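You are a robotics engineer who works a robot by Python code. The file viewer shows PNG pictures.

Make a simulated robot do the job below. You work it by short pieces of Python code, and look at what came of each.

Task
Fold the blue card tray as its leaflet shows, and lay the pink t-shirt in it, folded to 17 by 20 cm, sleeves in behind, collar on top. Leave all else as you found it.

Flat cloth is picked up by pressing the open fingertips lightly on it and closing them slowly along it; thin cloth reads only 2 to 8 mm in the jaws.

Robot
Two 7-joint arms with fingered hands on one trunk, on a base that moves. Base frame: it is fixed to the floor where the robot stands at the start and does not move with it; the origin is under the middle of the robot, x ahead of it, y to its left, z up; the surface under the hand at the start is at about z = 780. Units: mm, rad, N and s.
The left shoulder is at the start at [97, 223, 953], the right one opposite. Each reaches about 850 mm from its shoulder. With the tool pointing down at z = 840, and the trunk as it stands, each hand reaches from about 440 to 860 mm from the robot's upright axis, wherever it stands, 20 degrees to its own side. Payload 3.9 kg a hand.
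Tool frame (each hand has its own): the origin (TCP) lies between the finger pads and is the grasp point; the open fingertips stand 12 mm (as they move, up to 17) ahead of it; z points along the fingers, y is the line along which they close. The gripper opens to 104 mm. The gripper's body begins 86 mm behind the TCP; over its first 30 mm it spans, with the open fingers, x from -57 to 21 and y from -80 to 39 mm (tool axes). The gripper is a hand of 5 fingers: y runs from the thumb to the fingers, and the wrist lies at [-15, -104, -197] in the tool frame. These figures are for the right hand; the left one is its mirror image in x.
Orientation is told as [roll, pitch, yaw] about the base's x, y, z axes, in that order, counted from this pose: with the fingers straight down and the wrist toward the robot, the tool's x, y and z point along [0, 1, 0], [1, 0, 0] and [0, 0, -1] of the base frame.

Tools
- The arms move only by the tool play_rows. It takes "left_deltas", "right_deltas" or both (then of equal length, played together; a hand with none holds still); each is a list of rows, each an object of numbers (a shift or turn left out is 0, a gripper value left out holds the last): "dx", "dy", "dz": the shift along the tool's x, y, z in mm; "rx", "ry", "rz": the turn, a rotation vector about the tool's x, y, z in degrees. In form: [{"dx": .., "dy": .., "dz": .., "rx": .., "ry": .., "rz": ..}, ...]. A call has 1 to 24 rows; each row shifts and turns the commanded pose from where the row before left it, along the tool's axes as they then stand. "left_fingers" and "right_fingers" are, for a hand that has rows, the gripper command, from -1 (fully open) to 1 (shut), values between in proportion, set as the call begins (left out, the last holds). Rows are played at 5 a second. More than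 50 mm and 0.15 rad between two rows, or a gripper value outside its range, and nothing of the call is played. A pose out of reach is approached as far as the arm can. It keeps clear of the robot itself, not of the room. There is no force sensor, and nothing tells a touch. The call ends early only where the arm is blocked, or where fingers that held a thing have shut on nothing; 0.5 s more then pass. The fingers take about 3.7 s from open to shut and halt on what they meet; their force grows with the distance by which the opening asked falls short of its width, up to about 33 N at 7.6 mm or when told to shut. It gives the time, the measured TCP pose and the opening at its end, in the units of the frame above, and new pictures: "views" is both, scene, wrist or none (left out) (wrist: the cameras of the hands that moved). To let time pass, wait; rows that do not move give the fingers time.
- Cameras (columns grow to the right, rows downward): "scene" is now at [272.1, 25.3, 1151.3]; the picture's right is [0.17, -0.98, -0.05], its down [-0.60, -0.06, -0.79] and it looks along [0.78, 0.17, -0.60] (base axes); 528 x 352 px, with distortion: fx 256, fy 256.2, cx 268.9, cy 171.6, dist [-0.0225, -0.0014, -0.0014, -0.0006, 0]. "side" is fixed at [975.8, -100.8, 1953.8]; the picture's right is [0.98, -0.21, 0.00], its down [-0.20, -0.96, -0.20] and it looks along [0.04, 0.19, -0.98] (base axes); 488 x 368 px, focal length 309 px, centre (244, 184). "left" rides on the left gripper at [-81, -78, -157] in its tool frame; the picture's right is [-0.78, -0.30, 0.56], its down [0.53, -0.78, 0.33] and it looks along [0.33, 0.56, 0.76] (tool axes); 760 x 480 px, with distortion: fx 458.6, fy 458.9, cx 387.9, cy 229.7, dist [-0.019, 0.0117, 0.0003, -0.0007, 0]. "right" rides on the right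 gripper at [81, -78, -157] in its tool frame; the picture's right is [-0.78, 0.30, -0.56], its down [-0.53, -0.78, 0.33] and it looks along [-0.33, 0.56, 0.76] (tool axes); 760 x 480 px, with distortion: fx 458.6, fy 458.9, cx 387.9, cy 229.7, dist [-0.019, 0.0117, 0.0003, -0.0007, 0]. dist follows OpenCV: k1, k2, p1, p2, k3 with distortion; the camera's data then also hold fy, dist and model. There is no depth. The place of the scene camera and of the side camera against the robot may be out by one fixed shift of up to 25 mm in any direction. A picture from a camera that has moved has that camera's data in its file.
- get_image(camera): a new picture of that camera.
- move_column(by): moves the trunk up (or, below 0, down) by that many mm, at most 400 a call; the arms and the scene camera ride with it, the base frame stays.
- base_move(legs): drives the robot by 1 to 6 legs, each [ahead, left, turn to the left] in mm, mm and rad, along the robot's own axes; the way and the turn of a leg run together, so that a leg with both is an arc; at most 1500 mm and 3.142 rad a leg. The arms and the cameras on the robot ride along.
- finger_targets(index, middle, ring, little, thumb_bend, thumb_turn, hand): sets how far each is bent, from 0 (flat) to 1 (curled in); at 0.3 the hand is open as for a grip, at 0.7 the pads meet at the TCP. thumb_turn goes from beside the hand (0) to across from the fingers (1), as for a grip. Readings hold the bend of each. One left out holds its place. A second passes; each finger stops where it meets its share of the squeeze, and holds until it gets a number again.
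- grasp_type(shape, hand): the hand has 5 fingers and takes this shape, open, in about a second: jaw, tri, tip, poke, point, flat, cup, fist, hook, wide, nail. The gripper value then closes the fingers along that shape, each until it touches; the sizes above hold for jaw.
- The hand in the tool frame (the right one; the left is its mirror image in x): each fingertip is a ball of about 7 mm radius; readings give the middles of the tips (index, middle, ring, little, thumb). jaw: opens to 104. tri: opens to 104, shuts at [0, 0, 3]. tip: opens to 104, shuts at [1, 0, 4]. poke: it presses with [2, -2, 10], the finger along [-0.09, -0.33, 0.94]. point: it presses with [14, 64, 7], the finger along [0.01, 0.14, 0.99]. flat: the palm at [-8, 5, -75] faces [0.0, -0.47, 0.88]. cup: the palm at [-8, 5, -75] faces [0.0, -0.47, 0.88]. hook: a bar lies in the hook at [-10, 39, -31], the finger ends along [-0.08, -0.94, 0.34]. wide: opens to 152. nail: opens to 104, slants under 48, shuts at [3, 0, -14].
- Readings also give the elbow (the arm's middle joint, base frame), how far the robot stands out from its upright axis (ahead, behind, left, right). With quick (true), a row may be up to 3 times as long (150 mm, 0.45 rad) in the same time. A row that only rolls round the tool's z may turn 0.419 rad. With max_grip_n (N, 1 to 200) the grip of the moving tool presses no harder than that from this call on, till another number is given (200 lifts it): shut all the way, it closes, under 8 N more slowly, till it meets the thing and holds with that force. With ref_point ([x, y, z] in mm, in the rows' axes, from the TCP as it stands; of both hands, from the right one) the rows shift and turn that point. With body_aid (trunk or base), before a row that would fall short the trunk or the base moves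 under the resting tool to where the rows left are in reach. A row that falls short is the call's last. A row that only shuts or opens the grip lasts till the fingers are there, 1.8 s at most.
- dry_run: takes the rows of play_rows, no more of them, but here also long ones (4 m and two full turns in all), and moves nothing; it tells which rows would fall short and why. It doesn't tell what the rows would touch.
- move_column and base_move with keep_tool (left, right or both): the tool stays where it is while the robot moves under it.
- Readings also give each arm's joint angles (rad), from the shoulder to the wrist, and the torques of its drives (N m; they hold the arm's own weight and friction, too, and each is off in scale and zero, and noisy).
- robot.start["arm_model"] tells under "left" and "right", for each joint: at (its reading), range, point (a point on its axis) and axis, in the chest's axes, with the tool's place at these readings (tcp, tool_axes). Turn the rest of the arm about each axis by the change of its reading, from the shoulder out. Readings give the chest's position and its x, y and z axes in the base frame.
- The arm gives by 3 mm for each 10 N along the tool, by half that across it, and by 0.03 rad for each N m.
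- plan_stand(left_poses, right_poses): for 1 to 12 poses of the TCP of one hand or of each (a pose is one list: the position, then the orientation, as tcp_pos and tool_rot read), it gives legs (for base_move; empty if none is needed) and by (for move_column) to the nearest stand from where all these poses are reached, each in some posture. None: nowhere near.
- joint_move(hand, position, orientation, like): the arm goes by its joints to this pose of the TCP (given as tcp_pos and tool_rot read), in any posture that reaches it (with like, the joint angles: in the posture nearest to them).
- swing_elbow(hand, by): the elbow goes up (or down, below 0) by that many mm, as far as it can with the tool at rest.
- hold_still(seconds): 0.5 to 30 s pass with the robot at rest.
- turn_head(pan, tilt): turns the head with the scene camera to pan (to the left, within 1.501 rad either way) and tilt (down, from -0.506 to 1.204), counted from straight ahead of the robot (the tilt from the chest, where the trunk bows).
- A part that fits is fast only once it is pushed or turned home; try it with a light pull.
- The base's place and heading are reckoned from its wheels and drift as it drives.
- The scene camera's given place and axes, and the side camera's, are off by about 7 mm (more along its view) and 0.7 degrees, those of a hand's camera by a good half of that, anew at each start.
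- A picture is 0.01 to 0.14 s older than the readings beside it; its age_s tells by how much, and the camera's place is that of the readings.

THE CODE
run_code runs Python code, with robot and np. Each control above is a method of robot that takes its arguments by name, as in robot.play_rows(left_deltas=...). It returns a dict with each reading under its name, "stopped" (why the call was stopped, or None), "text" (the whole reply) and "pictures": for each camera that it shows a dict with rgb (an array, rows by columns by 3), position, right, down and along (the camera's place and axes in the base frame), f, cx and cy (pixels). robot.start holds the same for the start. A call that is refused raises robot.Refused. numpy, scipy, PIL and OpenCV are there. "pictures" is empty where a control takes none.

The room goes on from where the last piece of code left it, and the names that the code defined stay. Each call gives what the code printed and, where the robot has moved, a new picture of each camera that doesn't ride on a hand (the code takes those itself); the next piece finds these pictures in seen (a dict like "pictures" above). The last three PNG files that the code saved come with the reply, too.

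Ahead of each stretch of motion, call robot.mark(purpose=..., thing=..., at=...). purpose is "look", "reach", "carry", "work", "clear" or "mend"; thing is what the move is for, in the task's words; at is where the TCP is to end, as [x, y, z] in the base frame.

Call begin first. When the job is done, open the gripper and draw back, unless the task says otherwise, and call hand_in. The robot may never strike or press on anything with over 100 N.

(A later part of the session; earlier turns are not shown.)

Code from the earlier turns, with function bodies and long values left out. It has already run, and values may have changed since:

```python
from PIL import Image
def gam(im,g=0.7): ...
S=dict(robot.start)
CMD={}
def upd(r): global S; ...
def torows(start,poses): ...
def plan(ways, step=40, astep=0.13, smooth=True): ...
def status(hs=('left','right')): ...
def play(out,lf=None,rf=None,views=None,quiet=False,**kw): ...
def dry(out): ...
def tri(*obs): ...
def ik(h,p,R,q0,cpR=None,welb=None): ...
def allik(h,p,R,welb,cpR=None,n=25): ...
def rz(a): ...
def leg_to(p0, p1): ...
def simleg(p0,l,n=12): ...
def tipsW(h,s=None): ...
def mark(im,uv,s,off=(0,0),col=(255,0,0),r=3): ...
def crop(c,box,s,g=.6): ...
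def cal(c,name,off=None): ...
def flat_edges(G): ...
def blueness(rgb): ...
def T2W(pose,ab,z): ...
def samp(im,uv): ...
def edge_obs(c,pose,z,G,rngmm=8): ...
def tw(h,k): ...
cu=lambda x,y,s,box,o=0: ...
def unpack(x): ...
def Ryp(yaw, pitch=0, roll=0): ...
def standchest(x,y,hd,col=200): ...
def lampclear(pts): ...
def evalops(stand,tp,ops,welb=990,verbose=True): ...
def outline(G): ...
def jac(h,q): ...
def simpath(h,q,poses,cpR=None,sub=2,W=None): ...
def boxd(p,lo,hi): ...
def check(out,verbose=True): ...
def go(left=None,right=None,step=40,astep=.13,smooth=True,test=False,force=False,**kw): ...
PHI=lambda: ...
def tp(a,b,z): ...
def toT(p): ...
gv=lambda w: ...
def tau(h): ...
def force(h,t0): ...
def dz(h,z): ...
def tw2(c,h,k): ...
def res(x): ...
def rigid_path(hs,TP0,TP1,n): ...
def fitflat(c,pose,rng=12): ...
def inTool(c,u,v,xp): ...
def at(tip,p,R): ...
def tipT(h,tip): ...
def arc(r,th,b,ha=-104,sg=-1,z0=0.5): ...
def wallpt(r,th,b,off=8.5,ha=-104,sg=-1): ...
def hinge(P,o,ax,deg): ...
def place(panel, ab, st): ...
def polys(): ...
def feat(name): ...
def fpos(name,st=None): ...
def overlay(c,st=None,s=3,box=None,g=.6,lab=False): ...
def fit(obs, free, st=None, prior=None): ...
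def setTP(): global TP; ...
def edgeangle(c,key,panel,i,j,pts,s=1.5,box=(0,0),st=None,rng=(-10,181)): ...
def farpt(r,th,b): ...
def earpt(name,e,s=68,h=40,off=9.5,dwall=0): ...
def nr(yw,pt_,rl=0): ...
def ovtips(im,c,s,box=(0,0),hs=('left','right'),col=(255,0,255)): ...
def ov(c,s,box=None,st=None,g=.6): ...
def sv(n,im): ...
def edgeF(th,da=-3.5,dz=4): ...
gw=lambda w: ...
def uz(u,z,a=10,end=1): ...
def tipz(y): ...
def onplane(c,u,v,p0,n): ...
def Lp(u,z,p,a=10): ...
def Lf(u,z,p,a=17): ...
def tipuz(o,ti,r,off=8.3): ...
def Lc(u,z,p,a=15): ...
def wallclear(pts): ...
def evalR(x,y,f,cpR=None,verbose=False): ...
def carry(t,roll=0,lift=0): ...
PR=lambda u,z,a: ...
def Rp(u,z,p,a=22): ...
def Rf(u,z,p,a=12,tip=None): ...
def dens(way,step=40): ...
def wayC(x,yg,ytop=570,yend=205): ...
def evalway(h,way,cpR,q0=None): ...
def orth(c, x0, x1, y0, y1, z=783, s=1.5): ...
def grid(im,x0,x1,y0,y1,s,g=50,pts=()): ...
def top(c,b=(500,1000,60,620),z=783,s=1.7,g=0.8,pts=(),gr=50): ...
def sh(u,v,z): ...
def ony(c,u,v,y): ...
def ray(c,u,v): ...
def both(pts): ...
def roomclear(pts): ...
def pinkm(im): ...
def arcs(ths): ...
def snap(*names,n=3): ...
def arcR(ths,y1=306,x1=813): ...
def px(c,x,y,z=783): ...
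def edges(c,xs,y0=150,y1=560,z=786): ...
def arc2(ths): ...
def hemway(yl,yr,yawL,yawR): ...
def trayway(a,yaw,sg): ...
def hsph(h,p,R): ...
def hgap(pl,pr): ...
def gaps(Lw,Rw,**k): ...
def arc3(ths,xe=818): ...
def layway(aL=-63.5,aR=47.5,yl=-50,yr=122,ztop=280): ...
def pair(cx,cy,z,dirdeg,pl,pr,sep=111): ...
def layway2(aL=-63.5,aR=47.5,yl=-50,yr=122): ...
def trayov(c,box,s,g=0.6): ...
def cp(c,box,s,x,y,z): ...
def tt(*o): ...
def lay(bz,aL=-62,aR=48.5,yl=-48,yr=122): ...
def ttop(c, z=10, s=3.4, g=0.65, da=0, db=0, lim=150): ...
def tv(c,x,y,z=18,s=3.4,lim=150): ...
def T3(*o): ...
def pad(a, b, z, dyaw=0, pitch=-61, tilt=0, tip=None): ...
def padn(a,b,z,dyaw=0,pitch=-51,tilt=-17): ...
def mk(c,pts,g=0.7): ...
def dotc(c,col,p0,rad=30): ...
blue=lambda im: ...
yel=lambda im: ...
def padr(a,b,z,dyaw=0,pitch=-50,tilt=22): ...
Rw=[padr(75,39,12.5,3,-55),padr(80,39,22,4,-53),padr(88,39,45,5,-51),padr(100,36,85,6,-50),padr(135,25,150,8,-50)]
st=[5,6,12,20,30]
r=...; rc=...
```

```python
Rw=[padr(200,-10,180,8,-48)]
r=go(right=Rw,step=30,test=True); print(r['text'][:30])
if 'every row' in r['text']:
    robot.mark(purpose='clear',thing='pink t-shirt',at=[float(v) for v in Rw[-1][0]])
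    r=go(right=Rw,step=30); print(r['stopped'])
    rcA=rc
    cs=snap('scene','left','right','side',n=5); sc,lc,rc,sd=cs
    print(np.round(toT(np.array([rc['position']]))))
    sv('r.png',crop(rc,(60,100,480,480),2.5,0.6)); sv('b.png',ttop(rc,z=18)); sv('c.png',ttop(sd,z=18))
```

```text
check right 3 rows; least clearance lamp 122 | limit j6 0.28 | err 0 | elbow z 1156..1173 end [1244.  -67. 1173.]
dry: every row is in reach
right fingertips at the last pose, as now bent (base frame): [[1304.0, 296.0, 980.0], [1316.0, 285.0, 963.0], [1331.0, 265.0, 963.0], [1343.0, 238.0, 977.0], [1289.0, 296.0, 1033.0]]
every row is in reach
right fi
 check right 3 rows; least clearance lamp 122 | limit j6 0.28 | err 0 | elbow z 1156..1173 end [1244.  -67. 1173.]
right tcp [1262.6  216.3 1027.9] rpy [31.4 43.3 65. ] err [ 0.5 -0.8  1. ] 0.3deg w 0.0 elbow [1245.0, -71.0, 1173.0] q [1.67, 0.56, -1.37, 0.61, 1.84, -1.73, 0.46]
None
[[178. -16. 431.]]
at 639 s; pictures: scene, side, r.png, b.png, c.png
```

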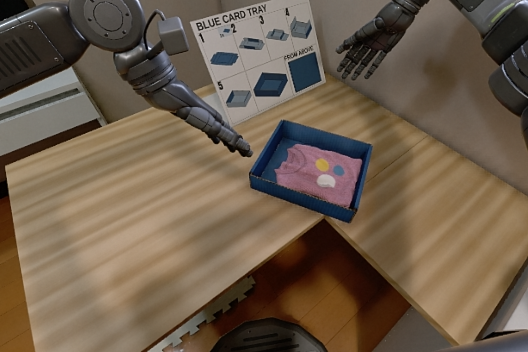

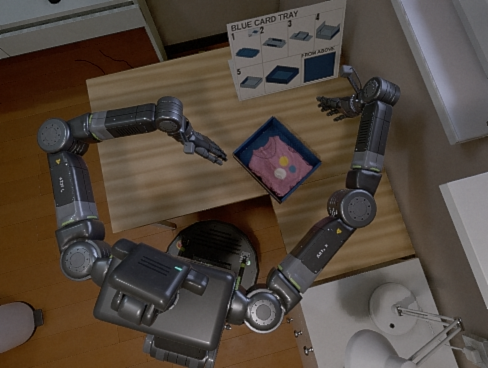

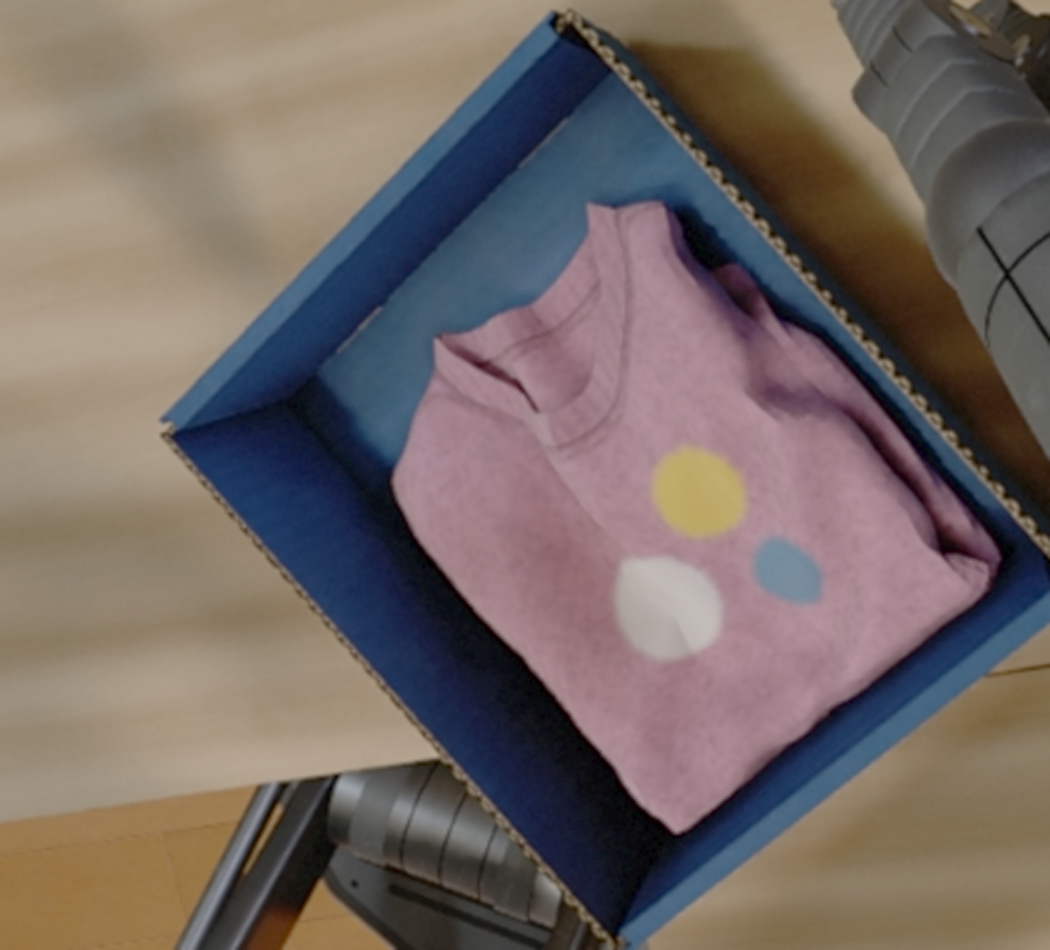

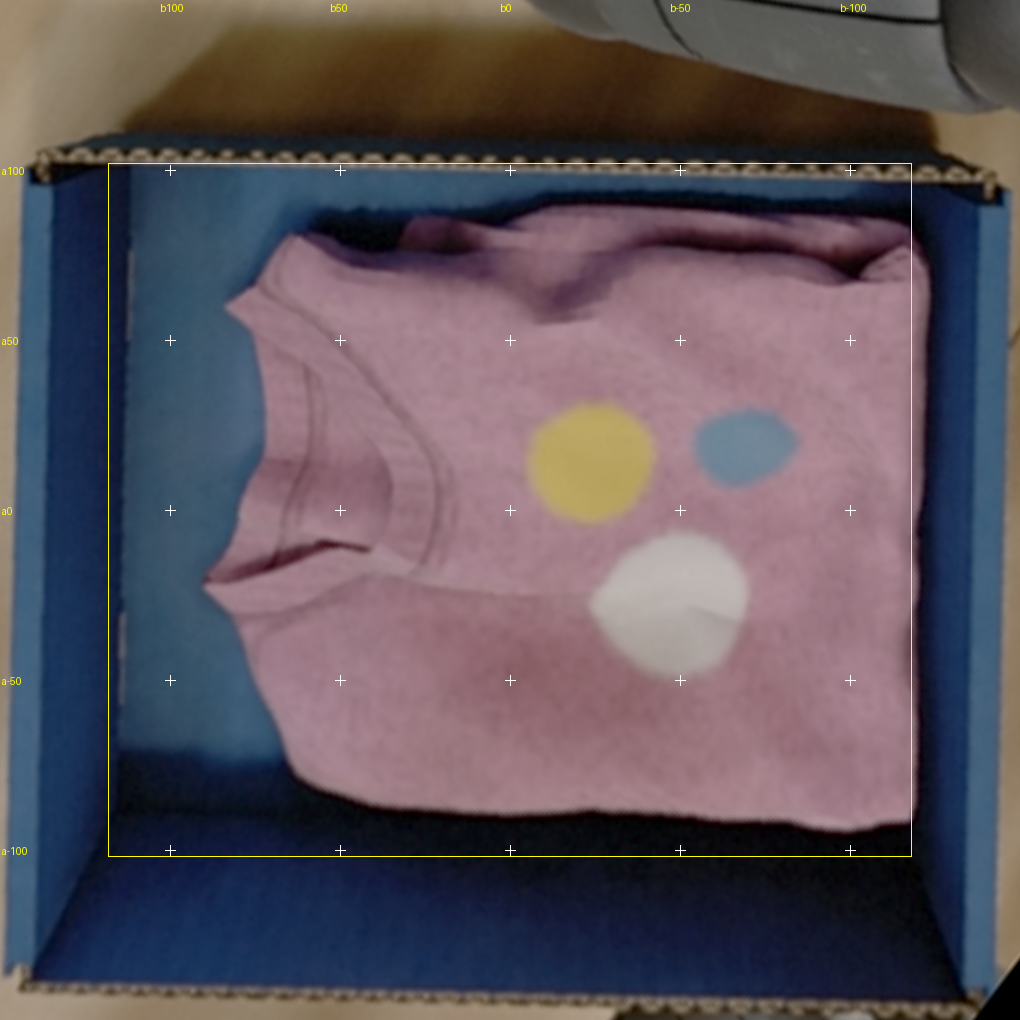

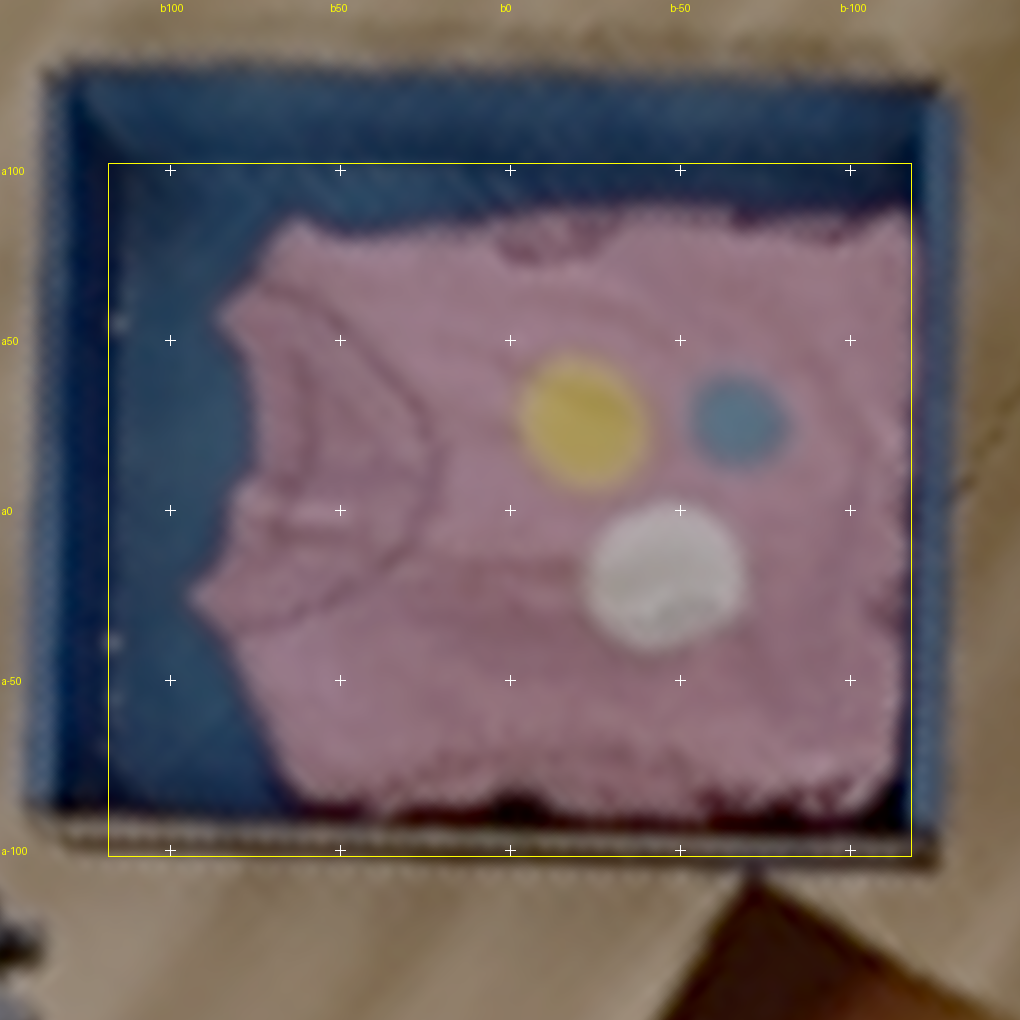

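```python
robot.mark(purpose='clear',thing='pink t-shirt',at=[float(v) for v in CMD['right'][0]])
for h in ('left','right'):
    r=robot.grasp_type(shape='jaw',hand=h); upd(r); print(r['stopped'],r[h+'_width'])
cs=snap('scene','side','right',n=3)
s0=robot.start['pictures']['side']['rgb']
both_=np.hstack([gam(s0,0.7),gam(cs[1]['rgb'],0.7)])
sv('a.png',np.array(Image.fromarray(both_).resize((1952,736),Image.LANCZOS))); sv('s.png',crop(cs[0],(235,110,385,230),7)); sv('r.png',gam(cs[2]['rgb'],0.65))
```

```text
None 100.0
None 97.0
at 643 s; pictures: scene, side, a.png, s.png, r.png
```

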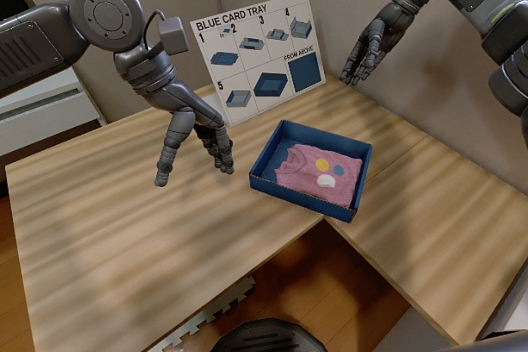

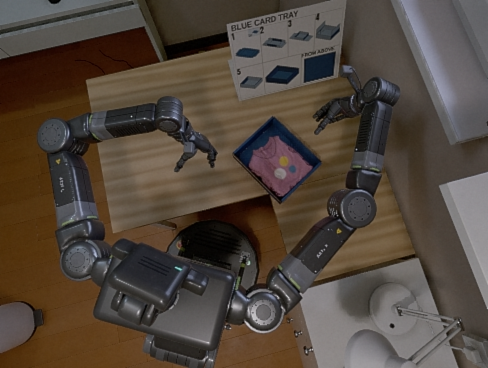

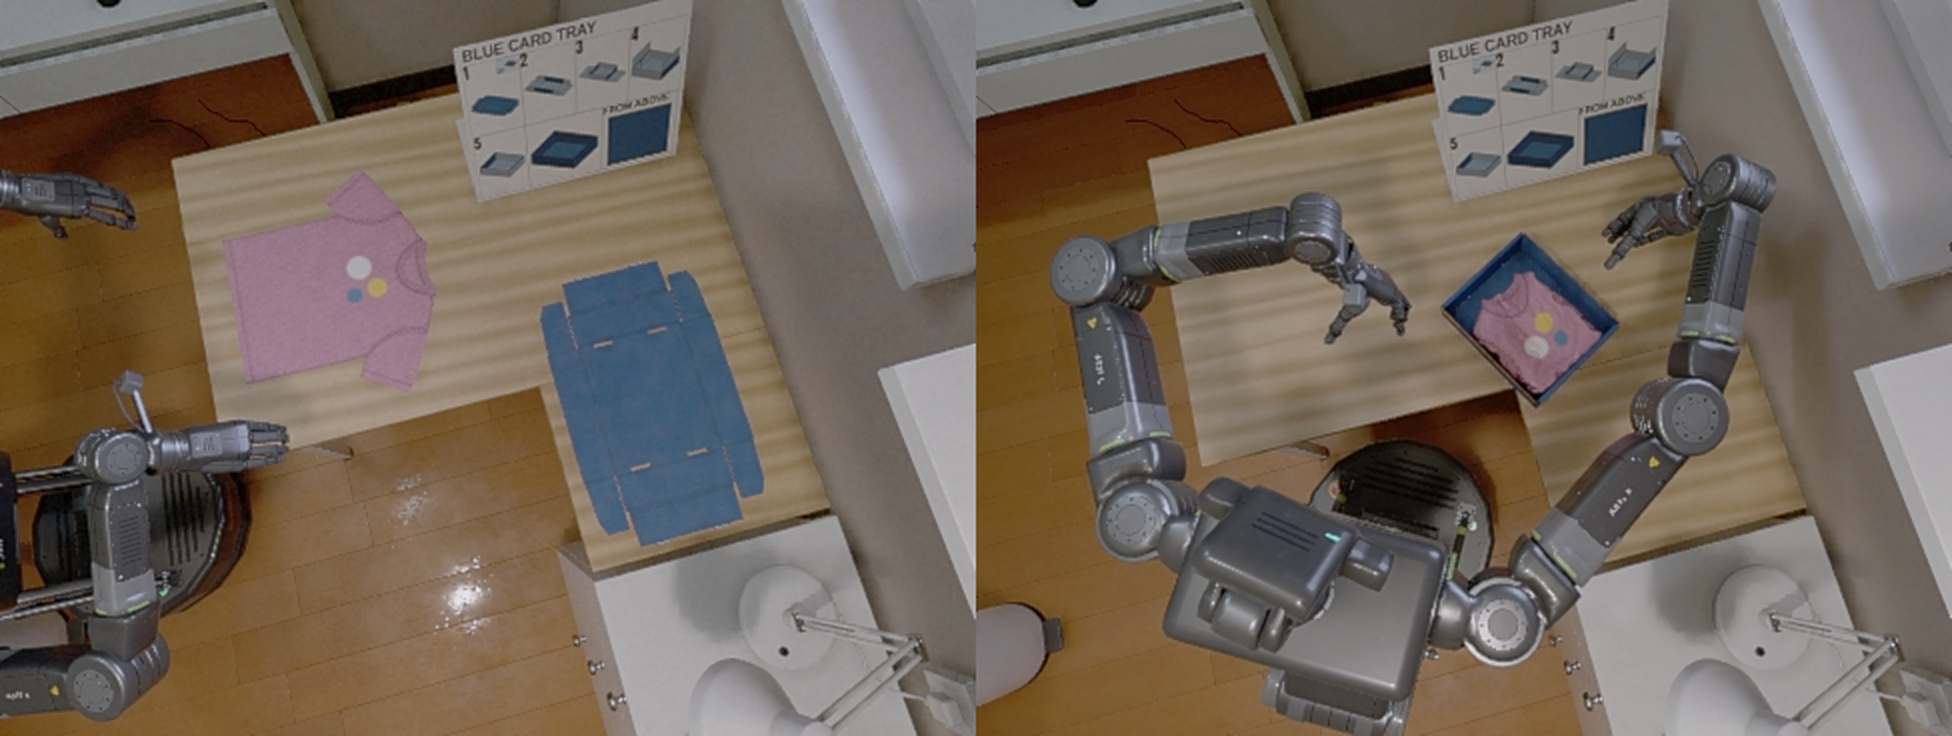

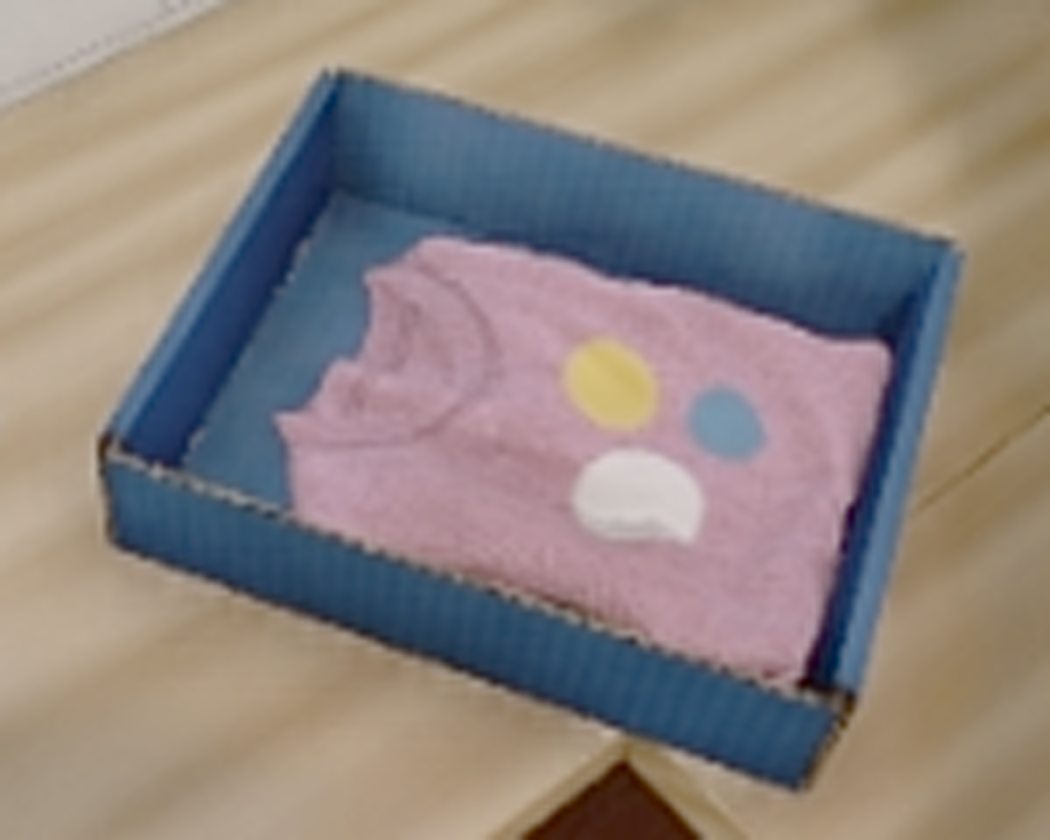

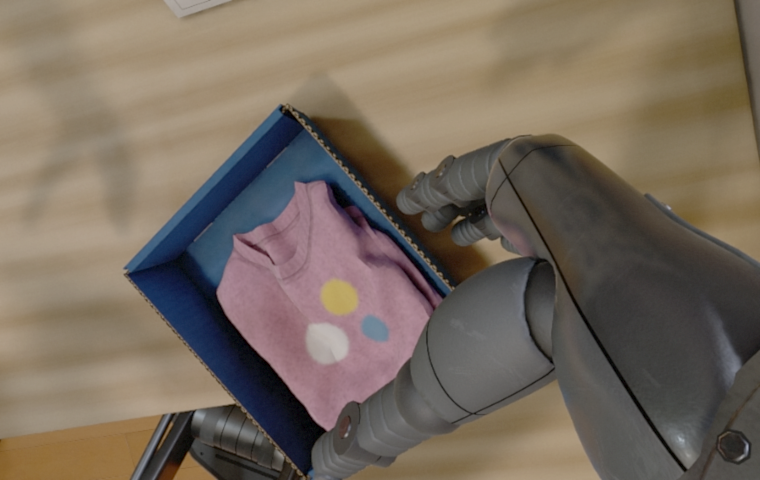

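Request:
hand_in()

```text
Handed in.
```

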